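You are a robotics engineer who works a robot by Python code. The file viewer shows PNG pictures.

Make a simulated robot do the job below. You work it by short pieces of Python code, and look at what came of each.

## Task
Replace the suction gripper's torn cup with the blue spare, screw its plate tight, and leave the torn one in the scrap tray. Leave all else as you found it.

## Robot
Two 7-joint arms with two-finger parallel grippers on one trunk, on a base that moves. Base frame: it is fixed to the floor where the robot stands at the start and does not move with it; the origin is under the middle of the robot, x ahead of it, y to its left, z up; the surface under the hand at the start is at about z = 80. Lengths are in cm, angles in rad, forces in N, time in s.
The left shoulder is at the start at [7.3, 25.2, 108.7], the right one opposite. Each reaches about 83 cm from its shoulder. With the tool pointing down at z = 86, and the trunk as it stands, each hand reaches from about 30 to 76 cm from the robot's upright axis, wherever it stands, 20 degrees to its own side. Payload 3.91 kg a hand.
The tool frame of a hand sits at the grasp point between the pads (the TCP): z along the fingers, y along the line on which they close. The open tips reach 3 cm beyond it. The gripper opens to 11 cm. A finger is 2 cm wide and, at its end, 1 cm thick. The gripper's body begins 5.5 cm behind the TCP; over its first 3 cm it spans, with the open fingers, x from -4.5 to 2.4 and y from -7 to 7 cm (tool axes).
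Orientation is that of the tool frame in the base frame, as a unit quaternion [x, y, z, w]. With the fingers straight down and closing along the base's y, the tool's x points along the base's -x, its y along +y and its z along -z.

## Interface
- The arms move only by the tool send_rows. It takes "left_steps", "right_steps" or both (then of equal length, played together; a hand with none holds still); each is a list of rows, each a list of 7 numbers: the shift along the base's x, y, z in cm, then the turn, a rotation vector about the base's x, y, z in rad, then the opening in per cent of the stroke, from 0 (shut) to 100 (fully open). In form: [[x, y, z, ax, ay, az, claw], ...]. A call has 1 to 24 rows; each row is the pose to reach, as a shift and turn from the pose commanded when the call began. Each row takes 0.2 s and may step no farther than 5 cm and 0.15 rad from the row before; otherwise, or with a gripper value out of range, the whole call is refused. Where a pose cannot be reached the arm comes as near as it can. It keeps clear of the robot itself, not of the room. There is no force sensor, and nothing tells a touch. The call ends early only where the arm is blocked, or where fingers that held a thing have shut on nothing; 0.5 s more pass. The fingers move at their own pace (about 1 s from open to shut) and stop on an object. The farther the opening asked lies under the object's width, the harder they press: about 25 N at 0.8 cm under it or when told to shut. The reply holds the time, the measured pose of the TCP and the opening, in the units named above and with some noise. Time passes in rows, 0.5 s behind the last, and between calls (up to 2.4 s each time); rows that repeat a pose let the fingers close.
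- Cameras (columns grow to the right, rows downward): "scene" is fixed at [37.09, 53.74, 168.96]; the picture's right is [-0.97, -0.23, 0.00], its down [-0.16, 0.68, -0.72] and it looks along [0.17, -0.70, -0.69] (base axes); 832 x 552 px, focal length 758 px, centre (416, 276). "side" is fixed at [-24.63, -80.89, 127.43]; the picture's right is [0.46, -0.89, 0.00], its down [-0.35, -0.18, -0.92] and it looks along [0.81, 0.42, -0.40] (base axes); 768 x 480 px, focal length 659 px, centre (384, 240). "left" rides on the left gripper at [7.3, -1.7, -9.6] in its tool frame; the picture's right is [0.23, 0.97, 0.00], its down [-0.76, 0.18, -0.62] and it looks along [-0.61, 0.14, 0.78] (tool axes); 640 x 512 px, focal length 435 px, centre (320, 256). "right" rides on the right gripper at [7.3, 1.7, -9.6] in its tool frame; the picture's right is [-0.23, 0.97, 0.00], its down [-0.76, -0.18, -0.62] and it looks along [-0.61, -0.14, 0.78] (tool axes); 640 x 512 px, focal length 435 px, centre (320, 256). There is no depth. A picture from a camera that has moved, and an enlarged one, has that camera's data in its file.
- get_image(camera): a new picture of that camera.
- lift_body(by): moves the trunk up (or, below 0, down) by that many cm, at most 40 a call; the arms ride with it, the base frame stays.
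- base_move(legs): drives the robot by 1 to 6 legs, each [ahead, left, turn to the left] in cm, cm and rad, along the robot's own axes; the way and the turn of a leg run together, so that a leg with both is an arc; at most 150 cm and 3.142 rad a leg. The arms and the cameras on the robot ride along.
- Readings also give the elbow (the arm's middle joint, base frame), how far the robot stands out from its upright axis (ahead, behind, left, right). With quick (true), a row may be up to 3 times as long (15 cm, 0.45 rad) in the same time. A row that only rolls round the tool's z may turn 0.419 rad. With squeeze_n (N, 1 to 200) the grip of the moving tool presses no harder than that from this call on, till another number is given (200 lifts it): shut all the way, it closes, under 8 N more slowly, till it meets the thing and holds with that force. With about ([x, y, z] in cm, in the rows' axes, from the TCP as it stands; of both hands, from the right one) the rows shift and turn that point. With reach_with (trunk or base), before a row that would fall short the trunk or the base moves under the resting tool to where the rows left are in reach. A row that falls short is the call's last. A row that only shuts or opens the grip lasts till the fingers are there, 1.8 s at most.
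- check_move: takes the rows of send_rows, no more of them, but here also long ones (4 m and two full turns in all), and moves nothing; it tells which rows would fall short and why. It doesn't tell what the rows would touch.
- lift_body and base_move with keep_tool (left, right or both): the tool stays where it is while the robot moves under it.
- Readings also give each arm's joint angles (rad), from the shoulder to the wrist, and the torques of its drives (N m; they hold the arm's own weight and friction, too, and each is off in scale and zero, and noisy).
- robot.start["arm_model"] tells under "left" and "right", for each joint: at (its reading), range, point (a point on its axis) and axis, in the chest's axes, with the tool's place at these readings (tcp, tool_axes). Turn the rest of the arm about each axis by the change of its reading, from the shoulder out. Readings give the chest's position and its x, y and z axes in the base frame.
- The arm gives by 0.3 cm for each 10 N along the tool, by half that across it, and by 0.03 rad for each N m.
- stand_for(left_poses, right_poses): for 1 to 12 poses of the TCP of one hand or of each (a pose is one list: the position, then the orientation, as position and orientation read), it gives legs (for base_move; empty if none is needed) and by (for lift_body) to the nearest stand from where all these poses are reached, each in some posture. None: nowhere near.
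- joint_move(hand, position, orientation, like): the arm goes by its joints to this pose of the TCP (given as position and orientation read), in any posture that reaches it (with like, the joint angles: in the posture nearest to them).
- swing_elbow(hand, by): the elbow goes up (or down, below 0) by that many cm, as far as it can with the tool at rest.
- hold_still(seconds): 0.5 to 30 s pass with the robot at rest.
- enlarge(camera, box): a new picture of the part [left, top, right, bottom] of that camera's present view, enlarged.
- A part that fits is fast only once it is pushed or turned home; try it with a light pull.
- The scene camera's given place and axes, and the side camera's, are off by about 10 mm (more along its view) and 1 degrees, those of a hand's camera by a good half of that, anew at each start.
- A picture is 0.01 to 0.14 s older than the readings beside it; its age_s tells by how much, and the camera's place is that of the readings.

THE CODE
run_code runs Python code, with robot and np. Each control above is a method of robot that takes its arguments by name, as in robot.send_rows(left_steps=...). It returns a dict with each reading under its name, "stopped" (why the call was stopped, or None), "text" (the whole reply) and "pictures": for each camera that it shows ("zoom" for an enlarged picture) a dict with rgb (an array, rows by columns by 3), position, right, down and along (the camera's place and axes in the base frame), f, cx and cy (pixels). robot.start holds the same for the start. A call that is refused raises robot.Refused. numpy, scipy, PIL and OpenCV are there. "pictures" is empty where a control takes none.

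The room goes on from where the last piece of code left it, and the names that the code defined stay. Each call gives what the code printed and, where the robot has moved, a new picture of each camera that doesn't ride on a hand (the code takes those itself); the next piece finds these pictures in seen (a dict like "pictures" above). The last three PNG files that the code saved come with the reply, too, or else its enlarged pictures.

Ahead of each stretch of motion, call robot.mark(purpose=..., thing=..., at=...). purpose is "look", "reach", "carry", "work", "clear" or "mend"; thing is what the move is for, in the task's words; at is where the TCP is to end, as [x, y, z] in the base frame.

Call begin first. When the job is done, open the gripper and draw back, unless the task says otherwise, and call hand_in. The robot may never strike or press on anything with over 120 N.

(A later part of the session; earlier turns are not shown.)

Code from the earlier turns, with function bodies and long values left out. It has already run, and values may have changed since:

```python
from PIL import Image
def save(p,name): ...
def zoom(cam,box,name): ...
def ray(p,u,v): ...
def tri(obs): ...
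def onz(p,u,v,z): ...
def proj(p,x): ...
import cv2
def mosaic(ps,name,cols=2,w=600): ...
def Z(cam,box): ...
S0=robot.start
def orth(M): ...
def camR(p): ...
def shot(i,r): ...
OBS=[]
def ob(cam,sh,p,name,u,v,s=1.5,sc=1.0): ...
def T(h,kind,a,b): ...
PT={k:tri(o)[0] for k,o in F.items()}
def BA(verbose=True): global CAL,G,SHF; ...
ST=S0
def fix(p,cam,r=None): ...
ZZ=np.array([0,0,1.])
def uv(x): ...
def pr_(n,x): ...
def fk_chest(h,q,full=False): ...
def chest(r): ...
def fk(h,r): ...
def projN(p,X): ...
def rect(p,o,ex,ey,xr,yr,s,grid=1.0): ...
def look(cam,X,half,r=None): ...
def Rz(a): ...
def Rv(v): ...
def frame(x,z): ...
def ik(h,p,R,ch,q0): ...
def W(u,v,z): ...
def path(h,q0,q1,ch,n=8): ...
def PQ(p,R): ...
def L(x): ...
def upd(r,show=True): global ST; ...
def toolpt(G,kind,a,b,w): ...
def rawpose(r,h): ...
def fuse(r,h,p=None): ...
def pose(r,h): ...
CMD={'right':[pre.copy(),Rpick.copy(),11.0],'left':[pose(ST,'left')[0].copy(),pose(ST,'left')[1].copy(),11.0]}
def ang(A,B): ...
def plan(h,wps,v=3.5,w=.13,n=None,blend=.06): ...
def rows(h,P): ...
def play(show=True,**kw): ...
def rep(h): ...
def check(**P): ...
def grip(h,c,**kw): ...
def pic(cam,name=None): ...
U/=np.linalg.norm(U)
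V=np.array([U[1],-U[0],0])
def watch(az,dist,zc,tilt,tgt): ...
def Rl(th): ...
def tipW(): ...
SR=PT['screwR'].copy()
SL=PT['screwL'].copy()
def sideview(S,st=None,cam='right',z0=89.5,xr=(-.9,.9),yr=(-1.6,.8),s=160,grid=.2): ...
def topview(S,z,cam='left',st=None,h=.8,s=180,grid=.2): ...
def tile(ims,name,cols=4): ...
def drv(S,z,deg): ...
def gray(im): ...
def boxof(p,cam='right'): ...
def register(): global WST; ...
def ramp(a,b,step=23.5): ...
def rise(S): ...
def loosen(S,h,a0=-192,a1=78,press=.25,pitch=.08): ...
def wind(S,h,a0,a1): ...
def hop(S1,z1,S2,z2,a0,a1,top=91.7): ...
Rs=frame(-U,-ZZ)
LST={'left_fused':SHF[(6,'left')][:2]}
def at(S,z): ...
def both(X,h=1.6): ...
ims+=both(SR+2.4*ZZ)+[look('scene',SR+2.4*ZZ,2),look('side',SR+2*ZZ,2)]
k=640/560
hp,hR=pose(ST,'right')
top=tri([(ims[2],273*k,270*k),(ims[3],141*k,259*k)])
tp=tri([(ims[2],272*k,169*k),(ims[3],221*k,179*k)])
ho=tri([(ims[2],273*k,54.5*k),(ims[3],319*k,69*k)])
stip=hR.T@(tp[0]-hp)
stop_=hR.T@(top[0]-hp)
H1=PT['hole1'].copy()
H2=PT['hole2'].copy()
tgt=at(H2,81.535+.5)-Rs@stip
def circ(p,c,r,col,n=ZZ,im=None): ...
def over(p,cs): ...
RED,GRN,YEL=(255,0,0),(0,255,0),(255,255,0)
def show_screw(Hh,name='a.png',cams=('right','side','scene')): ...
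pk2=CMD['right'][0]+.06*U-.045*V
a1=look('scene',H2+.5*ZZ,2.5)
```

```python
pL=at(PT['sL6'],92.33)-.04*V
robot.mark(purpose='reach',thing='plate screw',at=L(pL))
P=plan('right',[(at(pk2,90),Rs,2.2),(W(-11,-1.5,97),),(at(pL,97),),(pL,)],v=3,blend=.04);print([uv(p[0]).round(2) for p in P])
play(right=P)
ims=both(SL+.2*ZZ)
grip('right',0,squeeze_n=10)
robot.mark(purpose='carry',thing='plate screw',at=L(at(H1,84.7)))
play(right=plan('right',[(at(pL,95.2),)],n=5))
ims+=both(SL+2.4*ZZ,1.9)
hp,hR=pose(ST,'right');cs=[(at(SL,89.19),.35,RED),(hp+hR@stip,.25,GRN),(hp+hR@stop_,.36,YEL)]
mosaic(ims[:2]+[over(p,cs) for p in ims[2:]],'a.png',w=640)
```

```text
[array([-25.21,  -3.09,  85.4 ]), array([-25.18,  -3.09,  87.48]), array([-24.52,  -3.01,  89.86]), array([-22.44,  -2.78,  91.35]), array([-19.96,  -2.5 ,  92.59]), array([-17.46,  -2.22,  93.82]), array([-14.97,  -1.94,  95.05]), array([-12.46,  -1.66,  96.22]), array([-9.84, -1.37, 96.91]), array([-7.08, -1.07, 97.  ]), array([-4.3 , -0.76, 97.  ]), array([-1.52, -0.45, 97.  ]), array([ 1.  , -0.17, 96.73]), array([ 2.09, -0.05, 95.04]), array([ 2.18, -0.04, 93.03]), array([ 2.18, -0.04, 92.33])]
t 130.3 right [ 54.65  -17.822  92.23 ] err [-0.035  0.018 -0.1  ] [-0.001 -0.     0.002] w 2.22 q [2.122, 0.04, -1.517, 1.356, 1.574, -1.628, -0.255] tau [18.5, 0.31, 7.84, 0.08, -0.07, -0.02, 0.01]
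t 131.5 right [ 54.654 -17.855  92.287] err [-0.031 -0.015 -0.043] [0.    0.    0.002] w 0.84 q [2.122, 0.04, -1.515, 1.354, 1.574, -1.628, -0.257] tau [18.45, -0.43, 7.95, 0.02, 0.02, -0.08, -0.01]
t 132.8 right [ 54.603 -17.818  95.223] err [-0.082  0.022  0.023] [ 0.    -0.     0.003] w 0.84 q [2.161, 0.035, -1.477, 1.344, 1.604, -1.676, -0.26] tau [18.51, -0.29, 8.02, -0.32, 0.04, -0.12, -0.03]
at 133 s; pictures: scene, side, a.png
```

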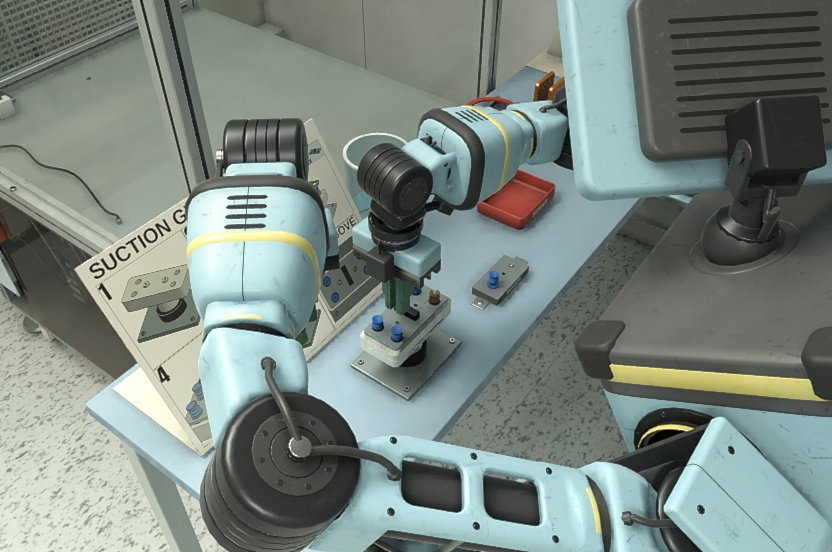

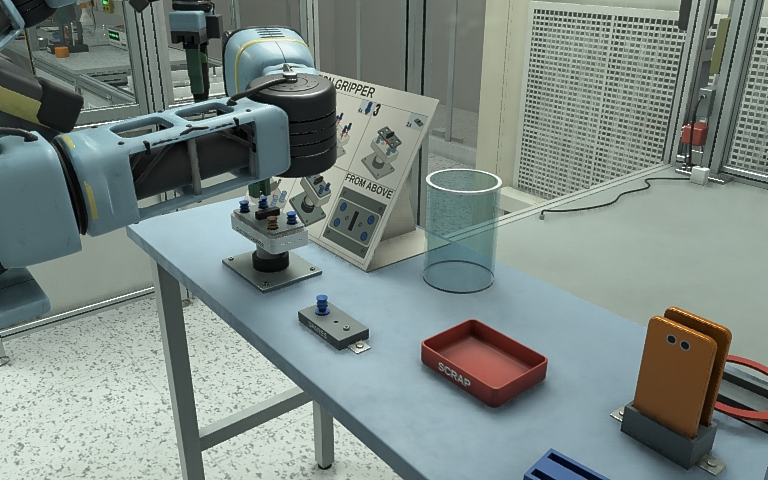

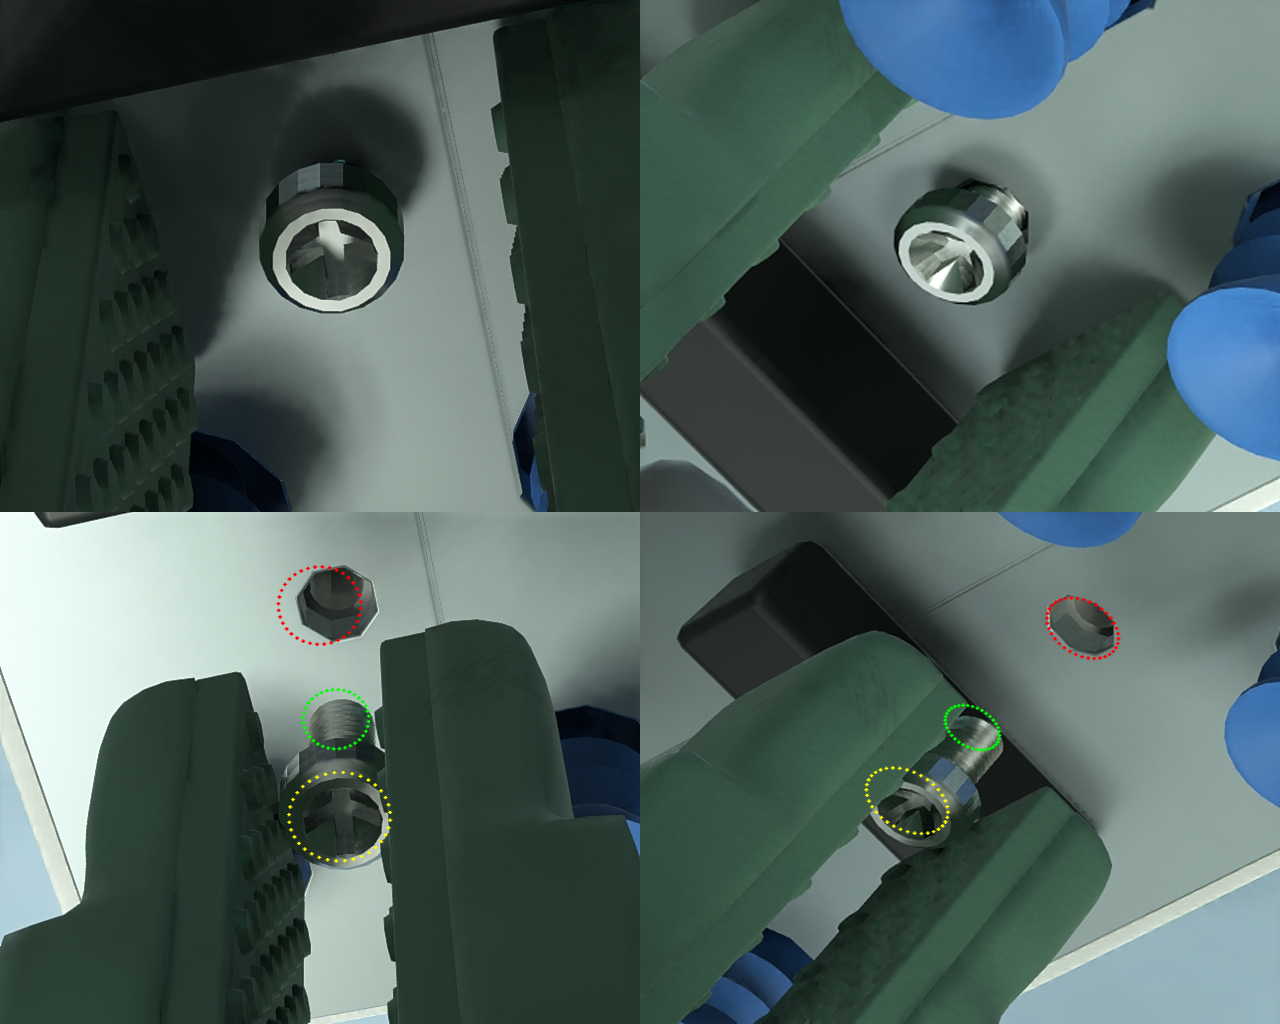

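```python
def shifted(p,d): q=dict(p);q['position']=p['position']+d;return q
d=at(SL,89.19)-onz(ims[2],337.5,91,89.19);print(d)
a=shifted(ims[2],d)
top=tri([(a,343,311),(ims[3],270,304)]);tp=tri([(a,341,215),(ims[3],334,227)])
print(hR.T@(top[0]-hp-d),top[1],hR.T@(tp[0]-hp-d),tp[1])
stip=hR.T@(tp[0]-hp-d);stop_=hR.T@(top[0]-hp-d)
tgt=at(H1,81.535+.5)-Rs@stip+.05*U-.05*V
play(right=plan('right',[(W(-7,-.8,96),),(at(tgt,92.5)+2.5*U,),(at(tgt,89),),(tgt,)],v=3))
ps=show_screw(H1,cams=('right','scene'))
```

```text
[ 0.137 -0.067  0.   ]
[-0.018  0.026  2.332] [0.01, 0.01] [-0.003  0.038  3.73 ] [0.02, 0.02]
t 135.9 right [ 41.895 -39.385  85.778] err [-0.011  0.054  0.014] [ 0.001 -0.     0.002] w 0.84 q [1.99, 0.773, -1.546, 1.923, 1.475, -1.546, -0.422] tau [15.25, 0.57, 8.05, 0.22, -0.1, 0.0, 0.0]
tip [-22.686  -3.108  82.049] hole [-22.783  -3.027  81.535]
at 136 s; pictures: scene, side, a.png
```

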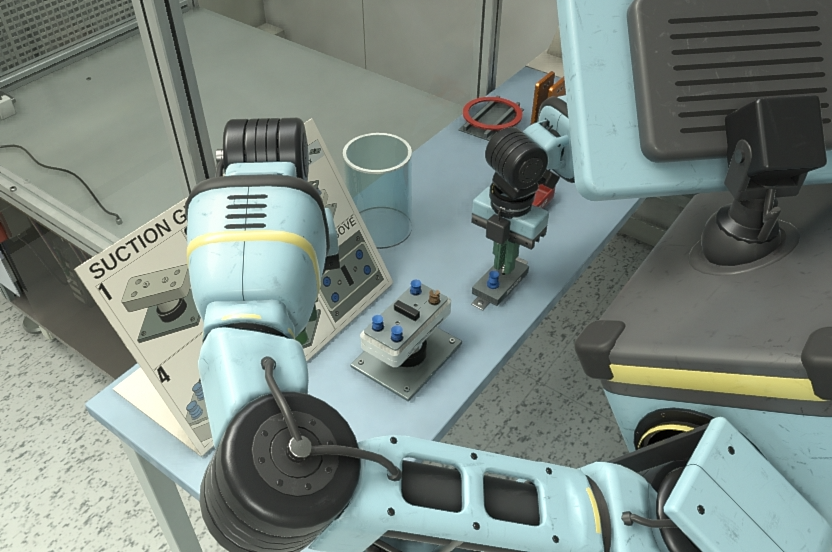

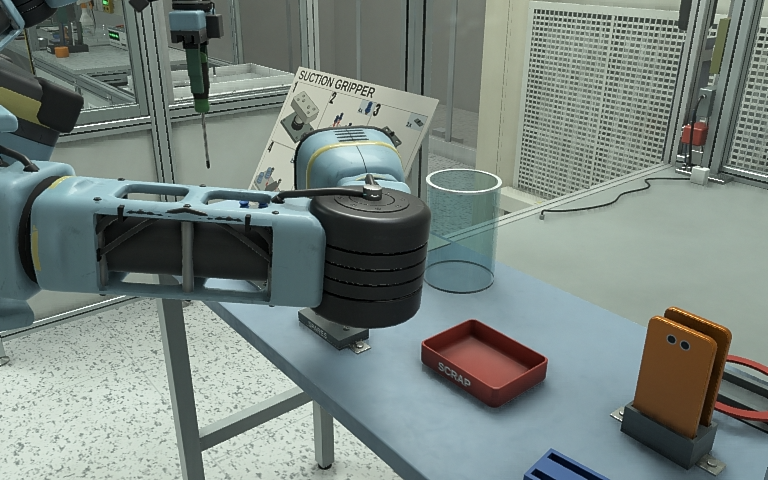

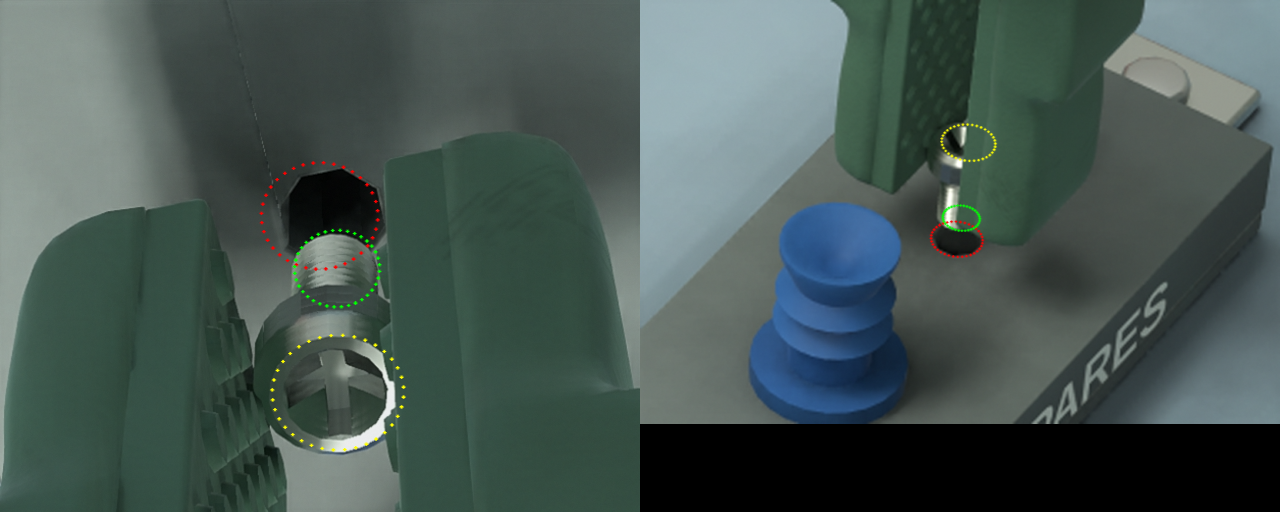

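```python
c=onz(ps[0],332,220,81.535)-onz(ps[0],335,270,82.04);print(c@U,c@V)
pk1=CMD['right'][0]+c
play(right=[[at(pk1,z),Rs,0.] for z in(85.55,85.3,85.05,84.8,84.65)])
assert pose(ST,'right')[0][2]<84.8
robot.mark(purpose='clear',thing='plate screw',at=L(at(pk1,88)))
grip('right',1.9)
mosaic([look('scene',H1+.5*ZZ,2.5),look('right',H1+.4*ZZ,1.5)],'a.png',w=560)
sc=pic('scene');Image.fromarray(rect(fix(S0['pictures']['scene'],'scene'),W(0,0,80),-U,-V,(-32,50),(-20,15),14,5)).save('b.png')
```

```text
-0.06777778391993992 -0.0008872791905615314
t 137.2 right [ 41.888 -39.562  84.591] err [ 0.009 -0.062 -0.059] [-0.001 -0.     0.001] w 0.84 q [1.969, 0.775, -1.555, 1.92, 1.45, -1.529, -0.424] tau [16.05, -0.12, 8.07, 1.04, 0.02, -0.04, 0.02]
t 137.8 right [ 41.898 -39.526  84.592] err [ 0.02  -0.025 -0.058] [-0.    -0.     0.002] w 1.93 q [1.969, 0.773, -1.555, 1.92, 1.45, -1.529, -0.424] tau [15.54, 0.12, 8.25, 0.64, -0.07, -0.05, -0.04]
at 138 s; pictures: scene, side, a.png, b.png
```

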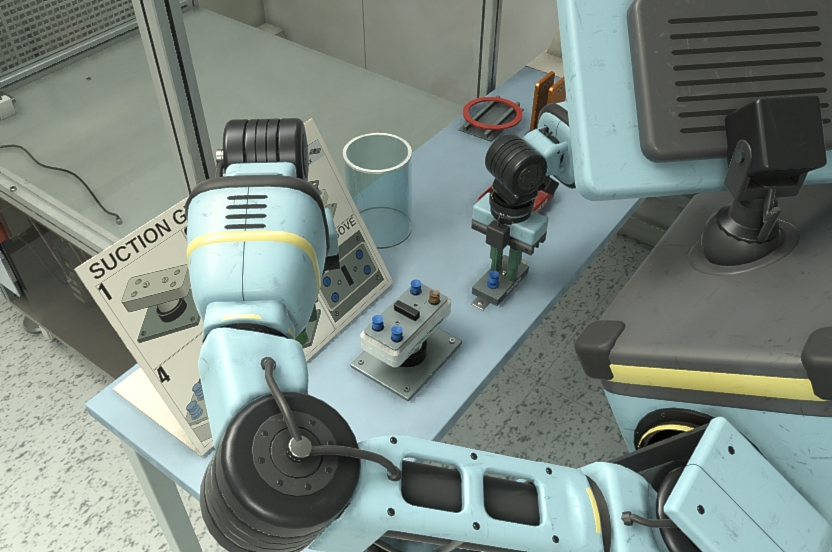

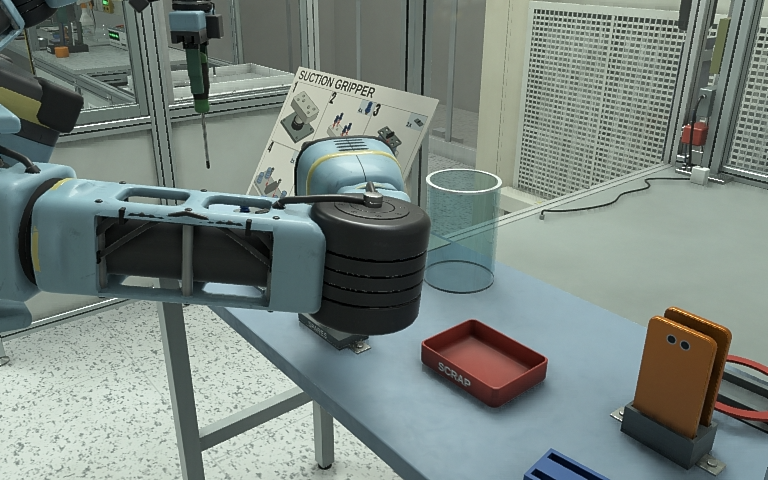

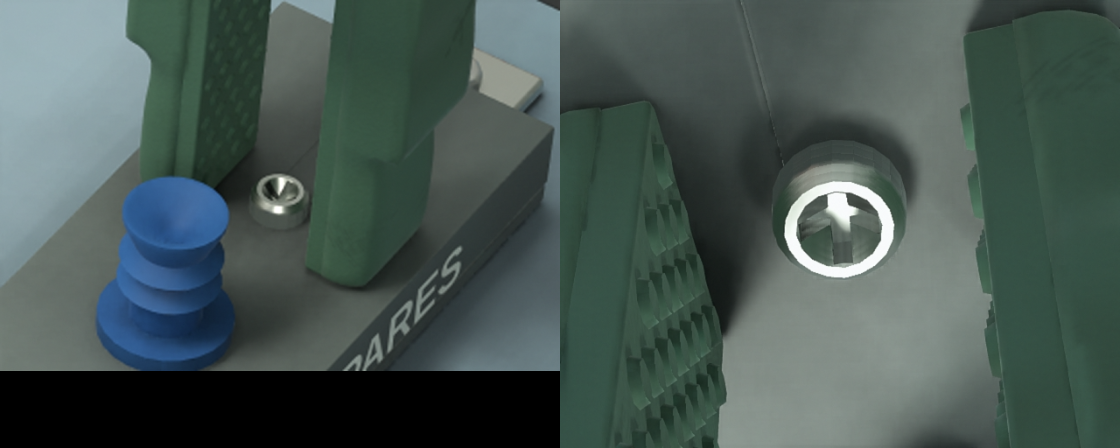

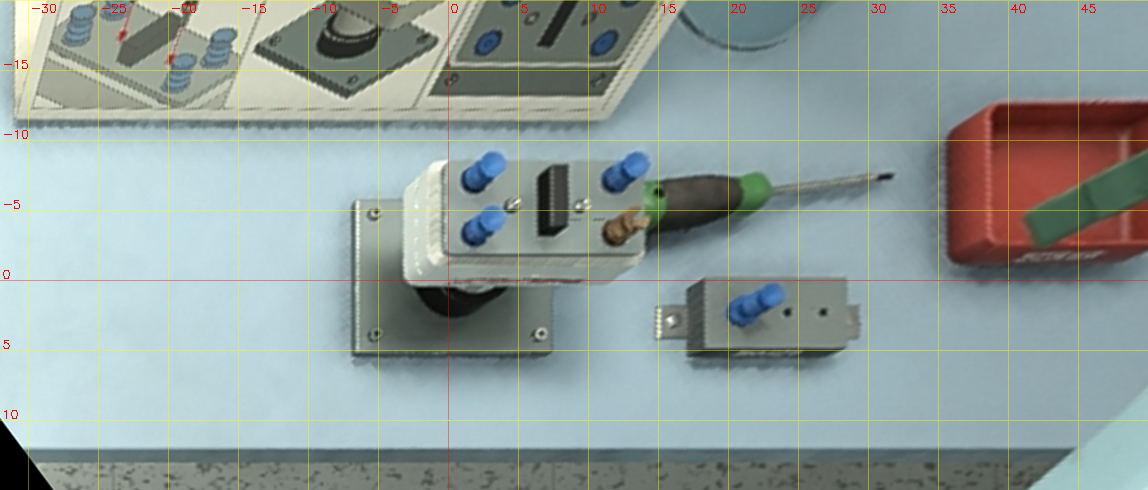

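```python
Rp=frame(-V,-ZZ);CB=at((PT['screwL']+PT['screwR'])/2,92.45);print(uv(CB))
robot.mark(purpose='reach',thing='plate',at=L(CB))
P=plan('right',[(at(pk1,89),Rs,2.2),(W(-10,-1.3,96.5),Rz(-1)@Rs,2.8),(at(CB,96.8),Rp),(CB,)],v=3,w=.145,blend=.04);print([uv(p[0]).round(2) for p in P])
play(right=P)
plate0=[pic('right'),look('left',W(0,0,89.5),6,LST),look('scene',W(0,0,89.5),6)]
mosaic(plate0,'a.png',w=640)
Image.fromarray(rect(plate0[0],W(0,0,89.19),U,V,(-7,7),(-4,4),80,1)).save('b.png')
```

```text
[ 0.026  0.005 92.45 ]
[array([-22.8 ,  -3.04,  85.38]), array([-22.69,  -3.02,  87.48]), array([-21.76,  -2.9 ,  89.46]), array([-20.03,  -2.66,  90.62]), array([-18.21,  -2.42,  91.69]), array([-16.39,  -2.17,  92.76]), array([-14.57,  -1.92,  93.82]), array([-12.75,  -1.67,  94.89]), array([-10.89,  -1.42,  95.9 ]), array([-8.73, -1.14, 96.48]), array([-6.27, -0.81, 96.61]), array([-3.78, -0.49, 96.68]), array([-1.41, -0.18, 96.6 ]), array([-0.13, -0.01, 95.21]), array([ 0.02,  0.  , 93.18]), array([ 0.03,  0.01, 92.45])]
t 141.4 right [ 53.885 -19.818  92.466] err [0.025 0.014 0.016] [-0.003 -0.004  0.002] w 2.86 q [2.142, 0.105, -1.531, 1.421, 1.595, -1.62, 1.318] tau [17.92, -0.16, 8.19, 0.19, -0.04, 0.04, 0.0]
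at 141 s; pictures: scene, side, a.png, b.png
```

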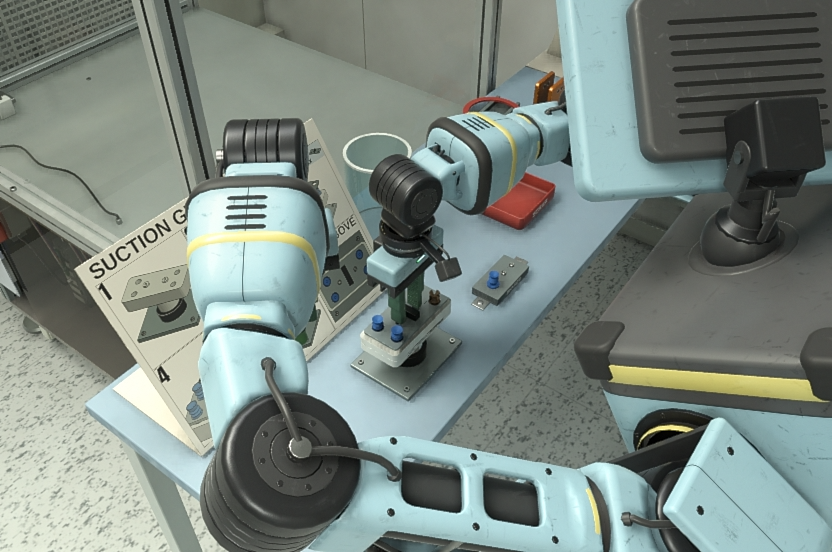

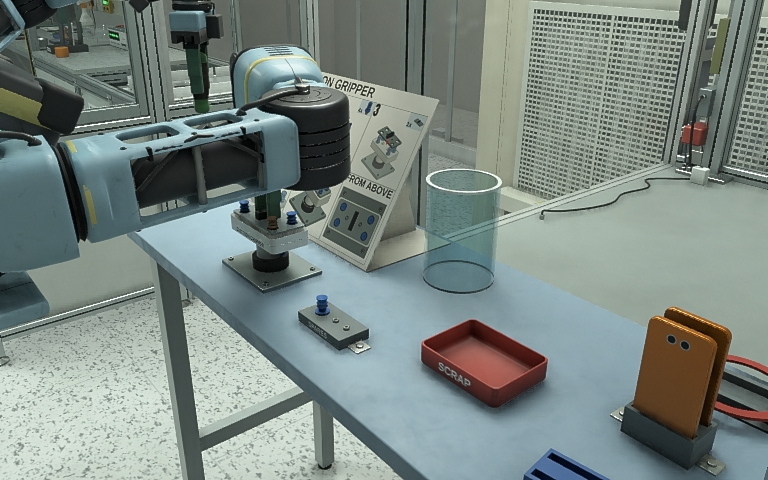

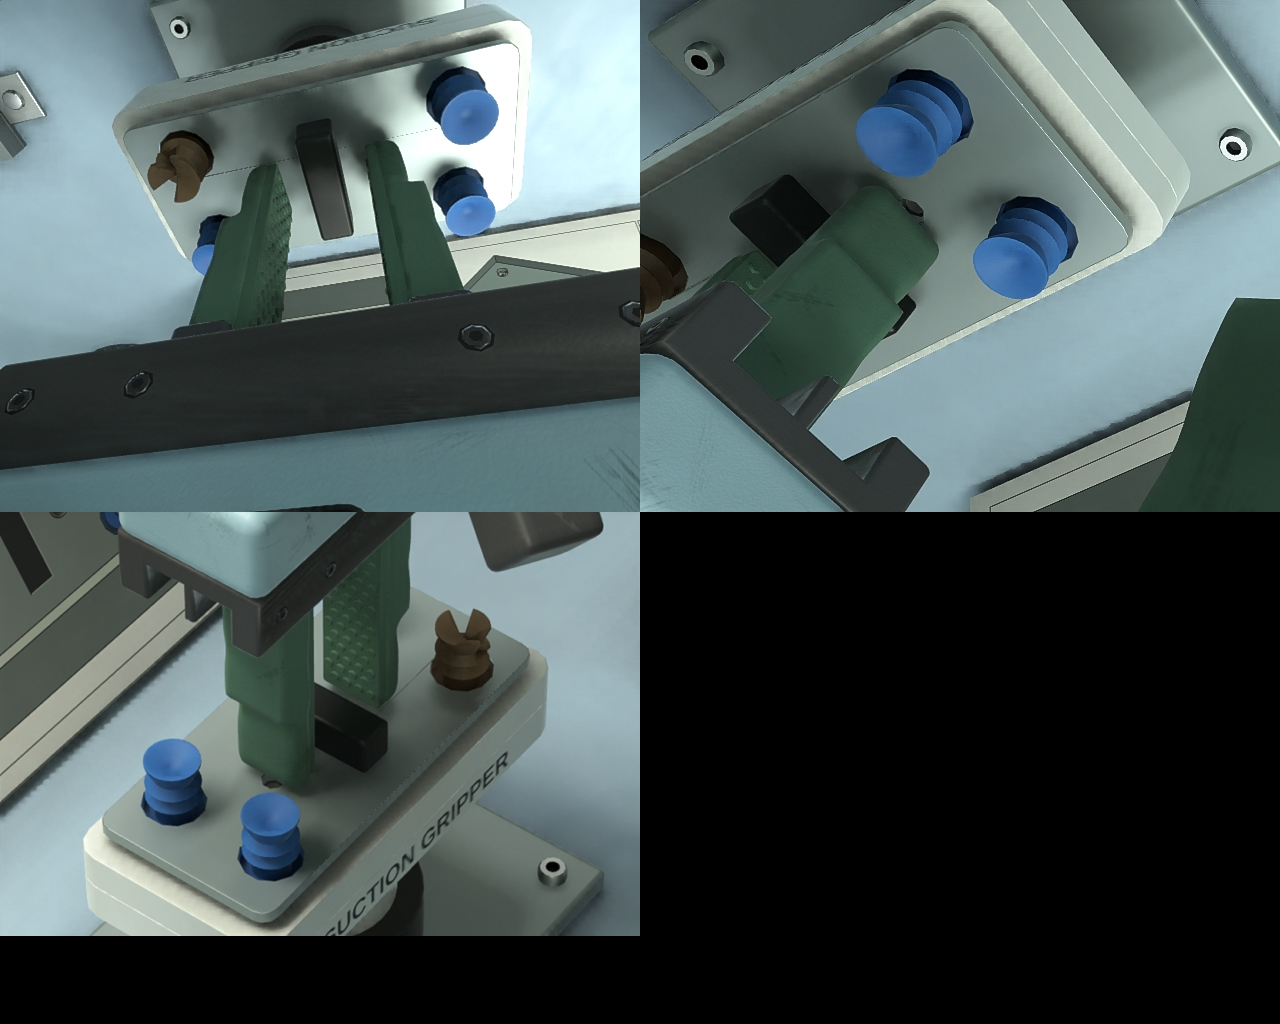

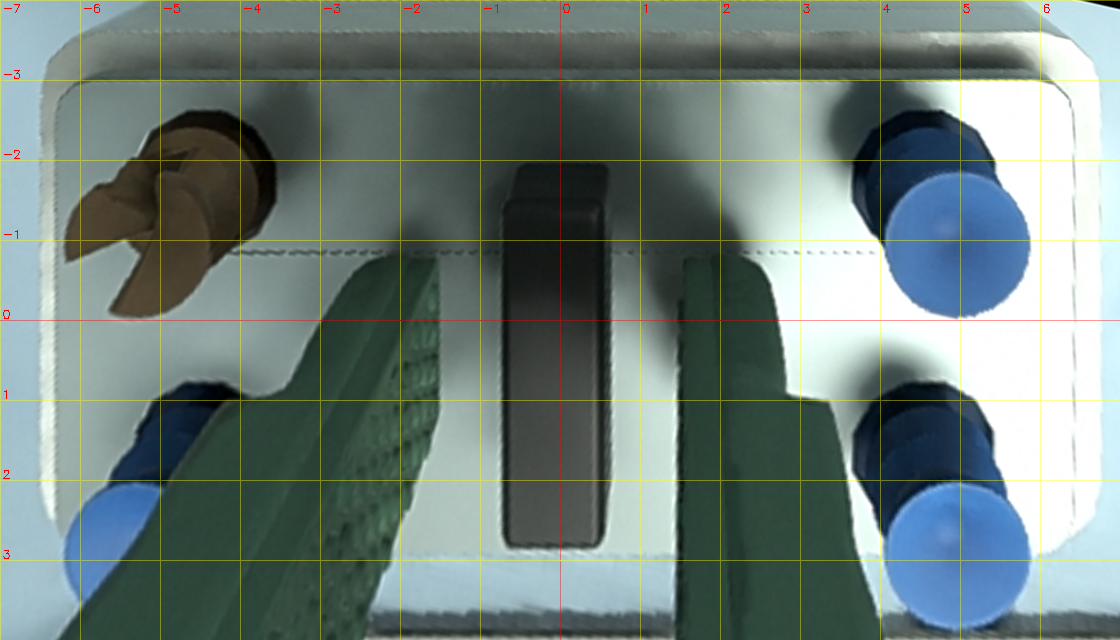

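```python
grip('right',0,squeeze_n=20)
plate1=pic('right')
PS=W(-17.5,5.5,80+92.45-88.89)
robot.mark(purpose='carry',thing='plate',at=L(PS))
play(right=plan('right',[(at(CB,95.6),)],n=7))
plate2=[pic('right'),look('left',W(0,0,90.5),6,LST),look('scene',W(0,0,90),6),look('side',W(0,0,90),5)]
mosaic(plate2,'a.png',w=640)
```

```text
t 142.4 right [ 53.903 -19.817  92.451] err [0.043 0.014 0.001] [-0.003 -0.005  0.002] w 1.16 q [2.142, 0.105, -1.531, 1.421, 1.593, -1.618, 1.318] tau [18.32, -0.42, 8.17, -0.42, 0.0, -0.03, -0.02]
t 144.2 right [ 53.909 -19.864  95.536] err [ 0.049 -0.032 -0.064] [-0.003 -0.003  0.002] w 1.15 q [2.182, 0.099, -1.491, 1.408, 1.627, -1.669, 1.314] tau [18.94, 0.64, 8.42, -0.61, 0.05, -0.02, -0.06]
at 144 s; pictures: scene, side, a.png
```

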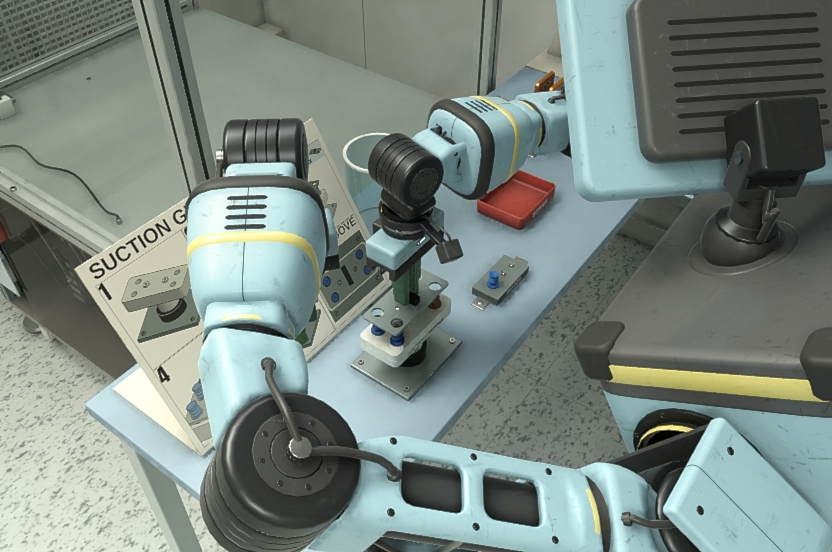

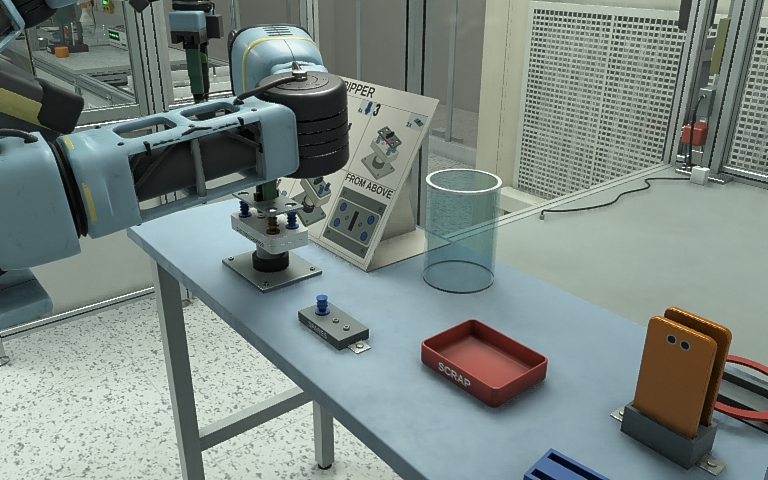

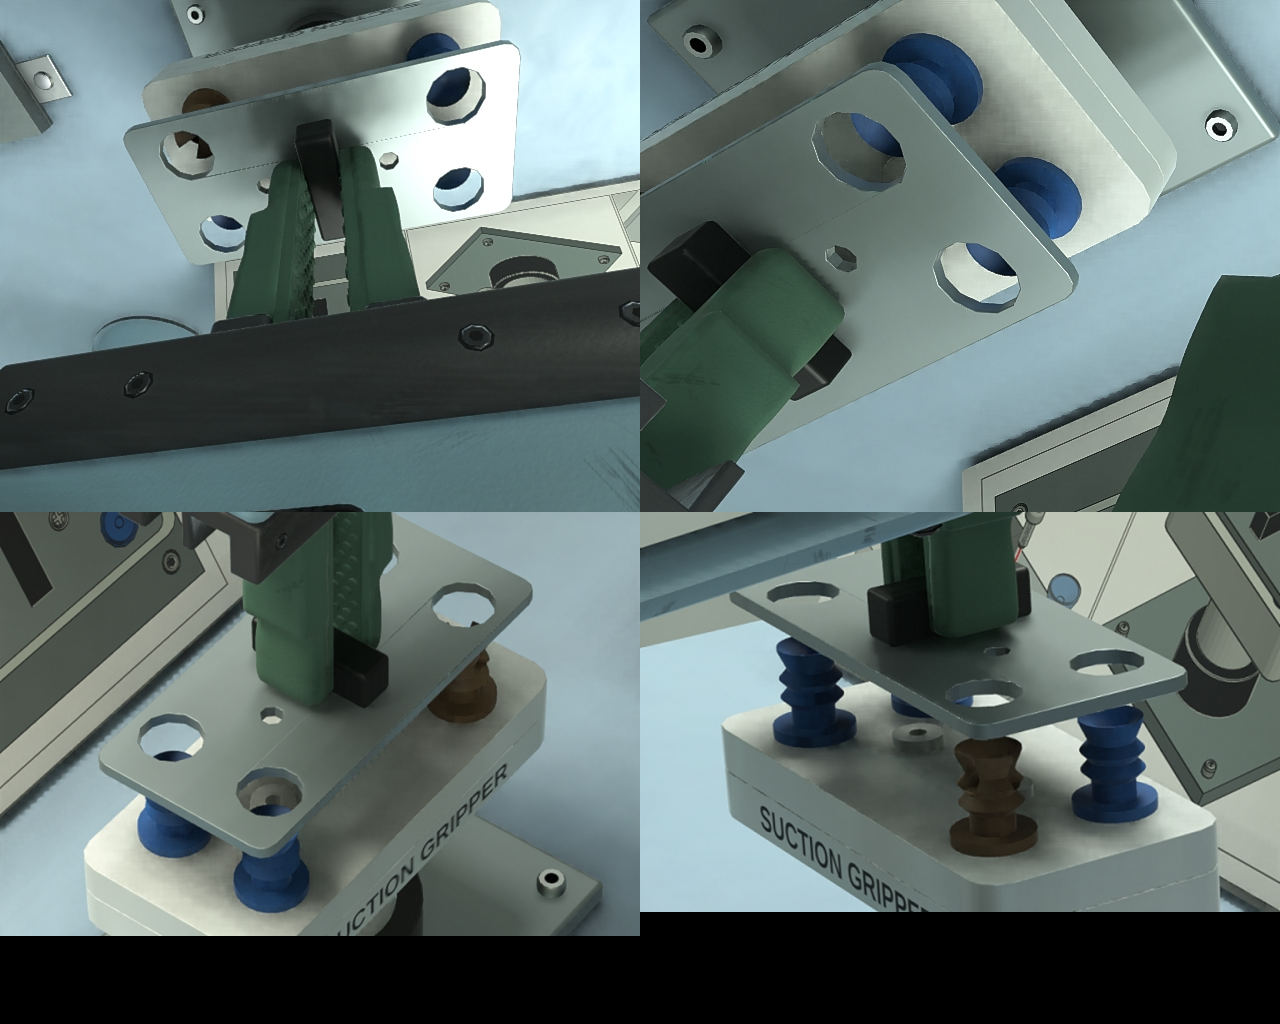

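```python
P=plan('right',[(W(-7,2.5,96.6),),(W(-15,5.2,96),),(at(PS,90),),(PS+1.2*ZZ,)],v=3,blend=.04)+[[PS+z*ZZ,Rp,0.] for z in(.6,.2,-.03)]
print([uv(p[0]).round(1) for p in P])
play(right=P);ims=[look('scene',at(PS,81),7)]
robot.mark(purpose='clear',thing='plate',at=L(at(PS,88)))
grip('right',2.6);plate3=pic('right');ims+=[plate3]
CT=PT['cupFR']+PT['cupNL']-PT['cupFL'];print(uv(CT))
robot.mark(purpose='reach',thing='torn cup',at=L(at(CT,92.35)))
P=plan('right',[(at(PS,89),Rp,3.0),(W(-11,2,96.3),),(at(CT,96.8),),(at(CT,92.35),)],v=3,blend=.04);print([uv(p[0]).round(1) for p in P])
play(right=P);S7=ST
v7=[look('right',CT-ZZ,2.2),look('left',W(0,0,89.5),6,LST),look('scene',W(0,0,90),6),look('side',W(-2,0,90),4)]
mosaic(ims+v7,'a.png',w=560)
```

```text
[array([-0.6,  0.2, 95.7]), array([-2.6,  0.9, 96. ]), array([-5.2,  1.8, 96.3]), array([-7.8,  2.8, 96.5]), array([-10.4,   3.6,  96.3]), array([-13. ,   4.5,  96.1]), array([-15.1,   5.2,  95.2]), array([-16.3,   5.4,  92.8]), array([-17.3,   5.5,  90.3]), array([-17.5,   5.5,  87.5]), array([-17.5,   5.5,  85.5]), array([-17.5,   5.5,  84.8]), array([-17.5,   5.5,  84.2]), array([-17.5,   5.5,  83.8]), array([-17.5,   5.5,  83.5])]
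t 147.6 right [ 51.894 -38.137  83.692] err [ 0.063 -0.052  0.162] [-0.003 -0.001 -0.   ] w 1.15 q [1.986, 0.497, -1.567, 1.496, 1.464, -1.51, 1.004] tau [18.12, -0.41, 7.47, 0.1, 0.02, -0.19, -0.07]
t 148.2 right [ 51.861 -38.079  83.49 ] err [ 0.03   0.007 -0.04 ] [-0.003 -0.     0.   ] w 2.61 q [1.984, 0.497, -1.569, 1.496, 1.464, -1.508, 1.002] tau [18.69, -0.56, 8.3, 0.14, 0.09, -0.14, -0.08]
[-4.486 -1.716 90.826]
[array([-17.5,   5.5,  84.2]), array([-17.5,   5.5,  86.3]), array([-17.2,   5.3,  88.9]), array([-15.7,   4.5,  91. ]), array([-14. ,   3.6,  93. ]), array([-12.2,   2.7,  94.9]), array([-10.2,   1.6,  96.3]), array([-7.9,  0.2, 96.5]), array([-5.5, -1.1, 96.6]), array([-4.5, -1.7, 95.1]), array([-4.5, -1.7, 93. ]), array([-4.5, -1.7, 92.4])]
t 151.0 right [ 50.517 -23.244  92.319] err [ 0.049  0.023 -0.031] [-0.003 -0.     0.   ] w 2.93 q [2.121, 0.25, -1.51, 1.611, 1.585, -1.639, 1.361] tau [17.58, -0.53, 8.25, 0.12, -0.08, 0.03, 0.0]
at 151 s; pictures: scene, side, a.png
```

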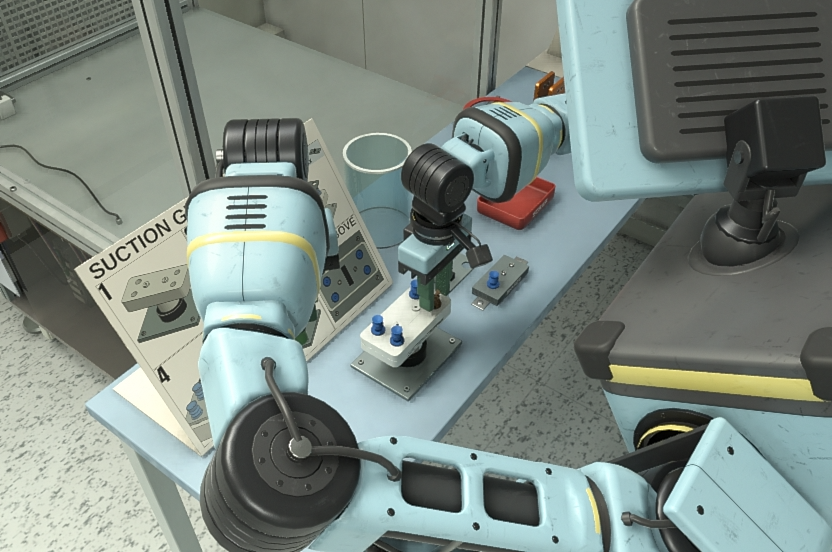

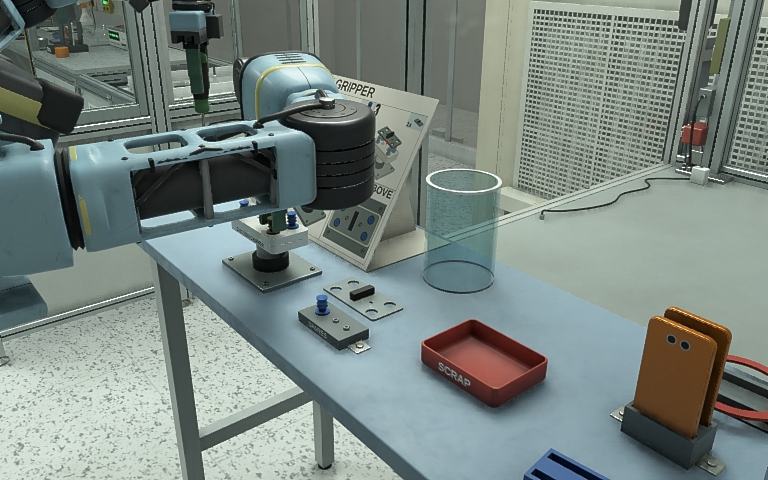

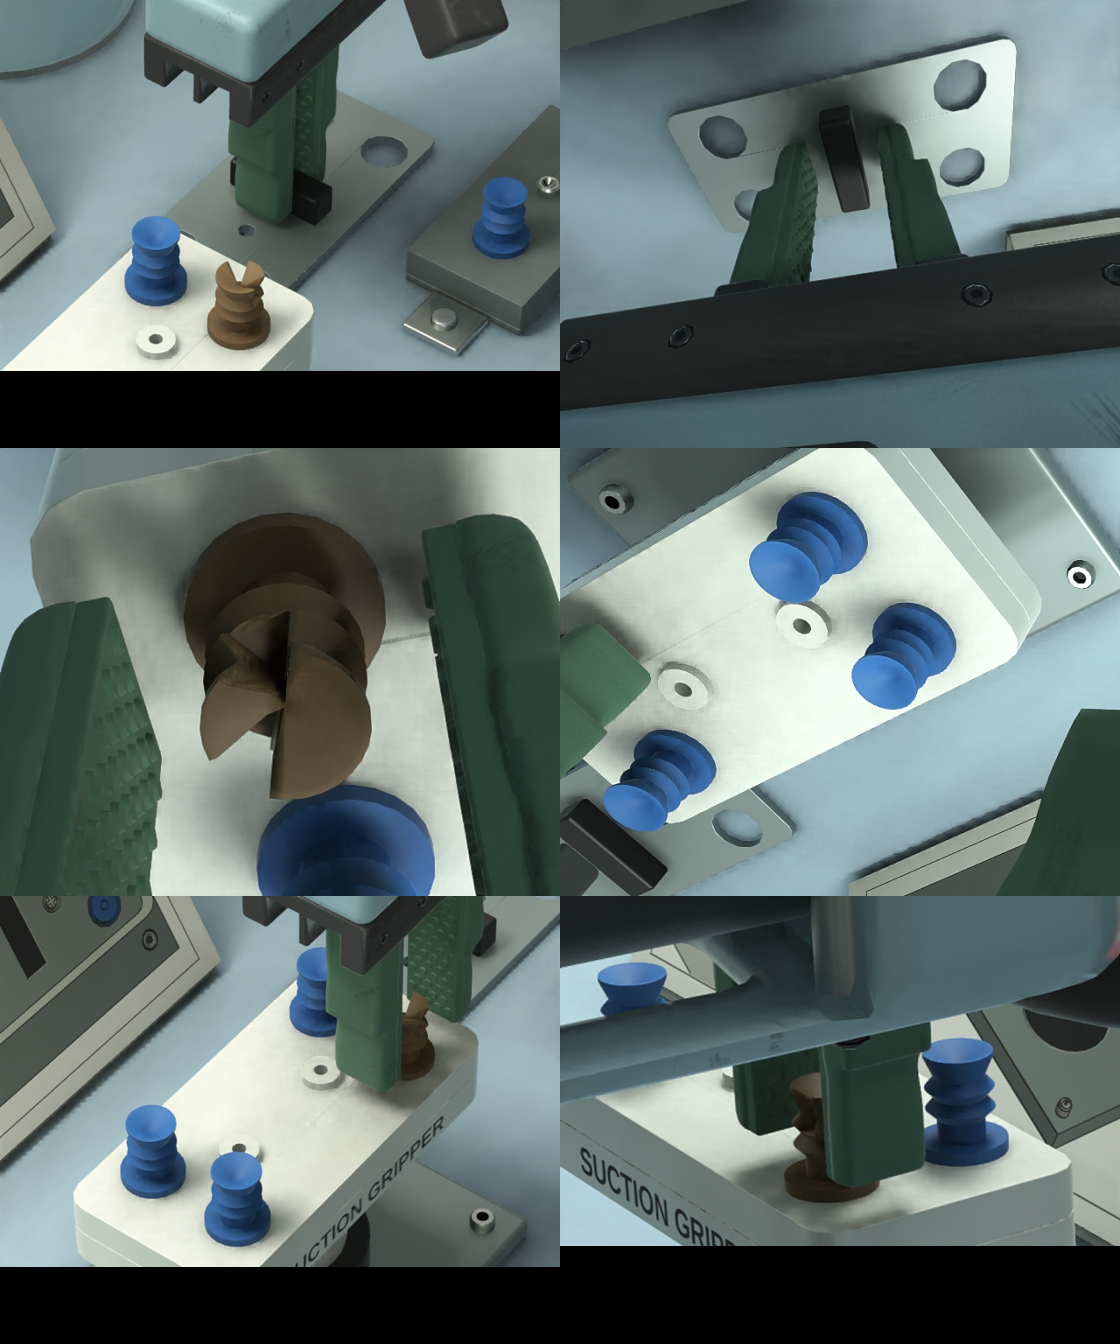

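```python
grip('right',0,squeeze_n=20)
TRAY=W(-41.3,5.9,80.3)
robot.mark(purpose='carry',thing='torn cup',at=L(at(TRAY,85.2)))
c0=look('right',CT-ZZ,2.2)
play(right=plan('right',[(at(CT,95.2),)],n=6));S8=ST
v8=[look('right',CT+.8*ZZ,2.4),look('left',CT-.5*ZZ,3,LST),look('scene',CT-.5*ZZ,3),look('side',CT-.5*ZZ,3)]
mosaic(v8,'a.png',w=640)
```

```text
t 151.9 right [ 50.516 -23.244  92.312] err [ 0.048  0.023 -0.038] [-0.003 -0.     0.   ] w 1.49 q [2.121, 0.25, -1.51, 1.611, 1.585, -1.639, 1.361] tau [18.01, -0.45, 8.27, -0.26, 0.0, -0.03, -0.04]
t 153.5 right [ 50.579 -23.28   95.203] err [ 0.111 -0.013  0.003] [-0.004  0.     0.   ] w 1.49 q [2.175, 0.246, -1.491, 1.597, 1.637, -1.669, 1.358] tau [18.43, -0.37, 8.61, -0.61, 0.06, -0.07, -0.03]
at 154 s; pictures: scene, side, a.png
```

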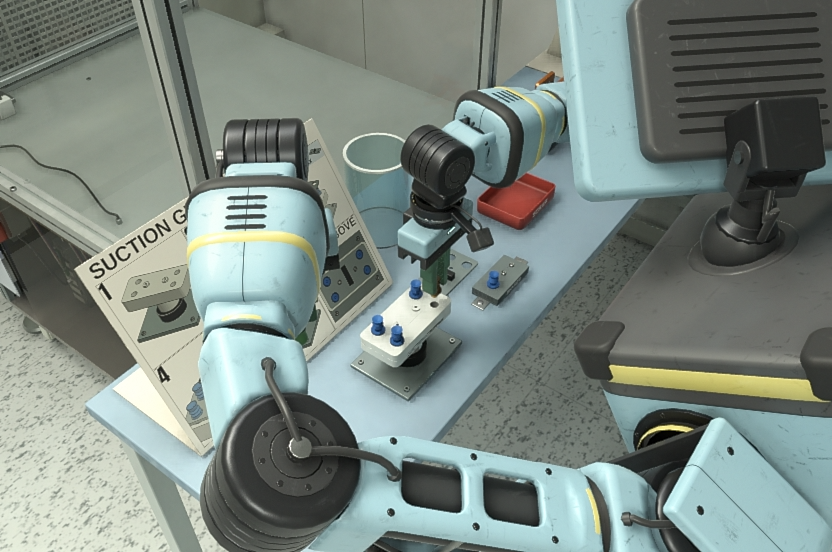

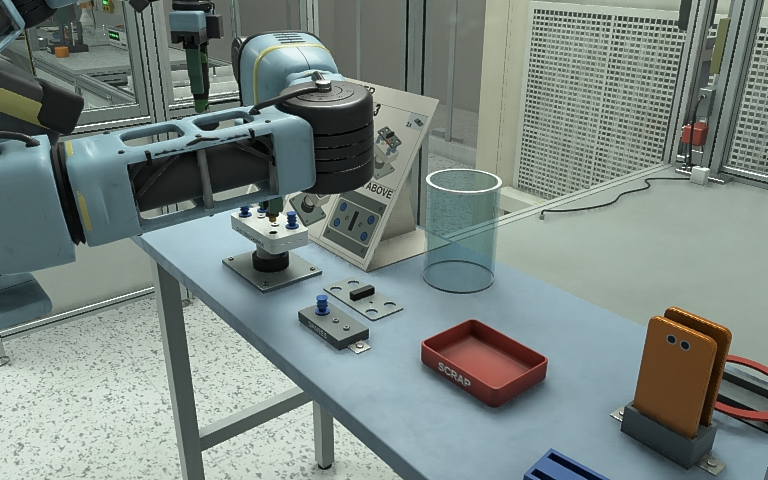

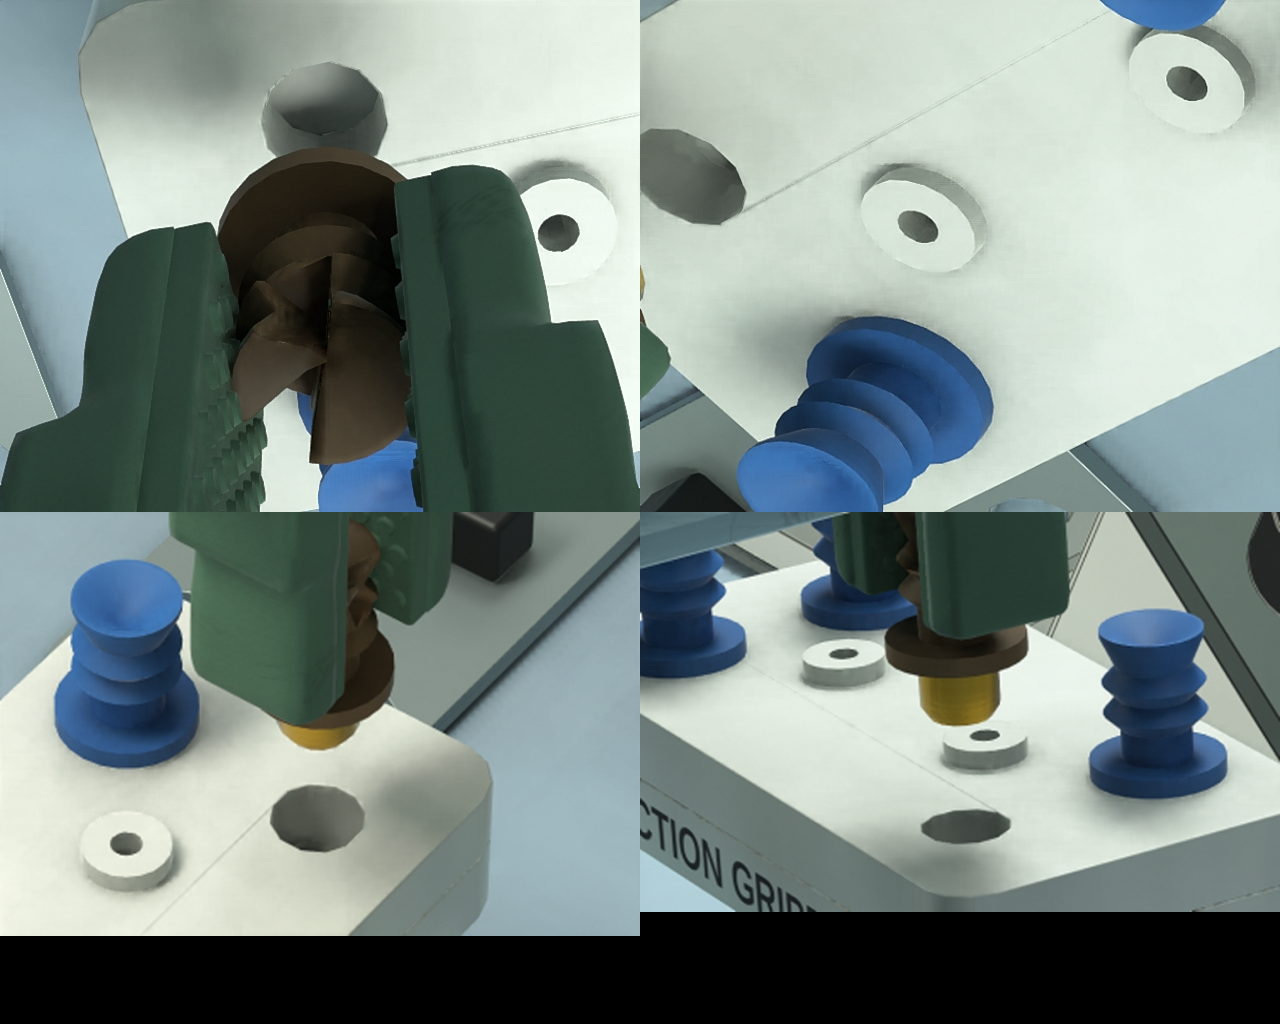

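```python
shot(8,S8)
for cam,p,obs in [('right',v8[0],[('sock',324.5,119),('bossR',558.5,233)]),('left',v8[1],[('sock',50,176),('bossR',278,226),('bossL',546.5,82.5),('cupFR',164,481)]),('scene',v8[2],[('sock',317.5,307),('bossR',126,332),('cupFR',126.5,87)]),('side',v8[3],[('sock',326,314),('bossR',345,223),('bossL',203.5,141.5),('cupFR',511,113)])]:
    for n,u,v in obs: ob(cam,8,p,n,u,v,1.5,p['rgb'].shape[1]/640)
PT['sock']=at(CT,88.4);PT['bossR']=at(SR,88.8);PT['bossL']=at(SL,88.8)
BA(False)
for n in('screwL','screwR','bossL','bossR','sock','cupFL','cupFR','cupNL','spare_top'): print(n,uv(PT[n]))
LST={'left_fused':SHF[(8,'left')][:2]}
print(SHF[(8,'right')][0]-CMD['right'][0])
P=plan('right',[(W(-12,-.2,96),),(at(TRAY,93)+5*U,),(at(TRAY,89),),(at(TRAY,86.2),)],v=3.3,blend=.05)+[[at(TRAY,z),Rp,0.] for z in(85.6,85.25,85.1)]
check(right=P);play(right=P)
mosaic([look('scene',TRAY+2*ZZ,7),look('side',TRAY+2*ZZ,6),pic('right')],'a.png',w=560)
```

```text
rms 0.5464646905626879
  bad ('right', 0, ('T', 'right', 'pad', -1, 1)) [-0.567  3.25 ]
  bad ('left', 8, 'cupFR') [1.255 5.212]
screwL [ 2.232  0.011 89.52 ]
screwR [-2.181 -0.013 89.56 ]
bossL [ 2.23   0.011 88.782]
bossR [-2.171  0.016 88.793]
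sock [-4.455 -1.679 88.433]
cupFL [ 4.528  1.69  90.843]
cupFR [-4.478  1.665 90.854]
cupNL [ 4.523 -1.714 90.843]
spare_top [-19.482  -3.018  83.939]
[ 0.091 -0.025 -0.018]
every row is in reach
t 157.2 right [ 42.619 -60.01   85.267] err [0.008 0.021 0.167] [-0.003  0.    -0.   ] w 1.49 q [1.965, 0.946, -1.504, 1.459, 1.492, -1.517, 0.515] tau [15.01, 0.71, 7.63, -0.25, -0.14, 0.15, -0.04]
at 157 s; pictures: scene, side, a.png
```

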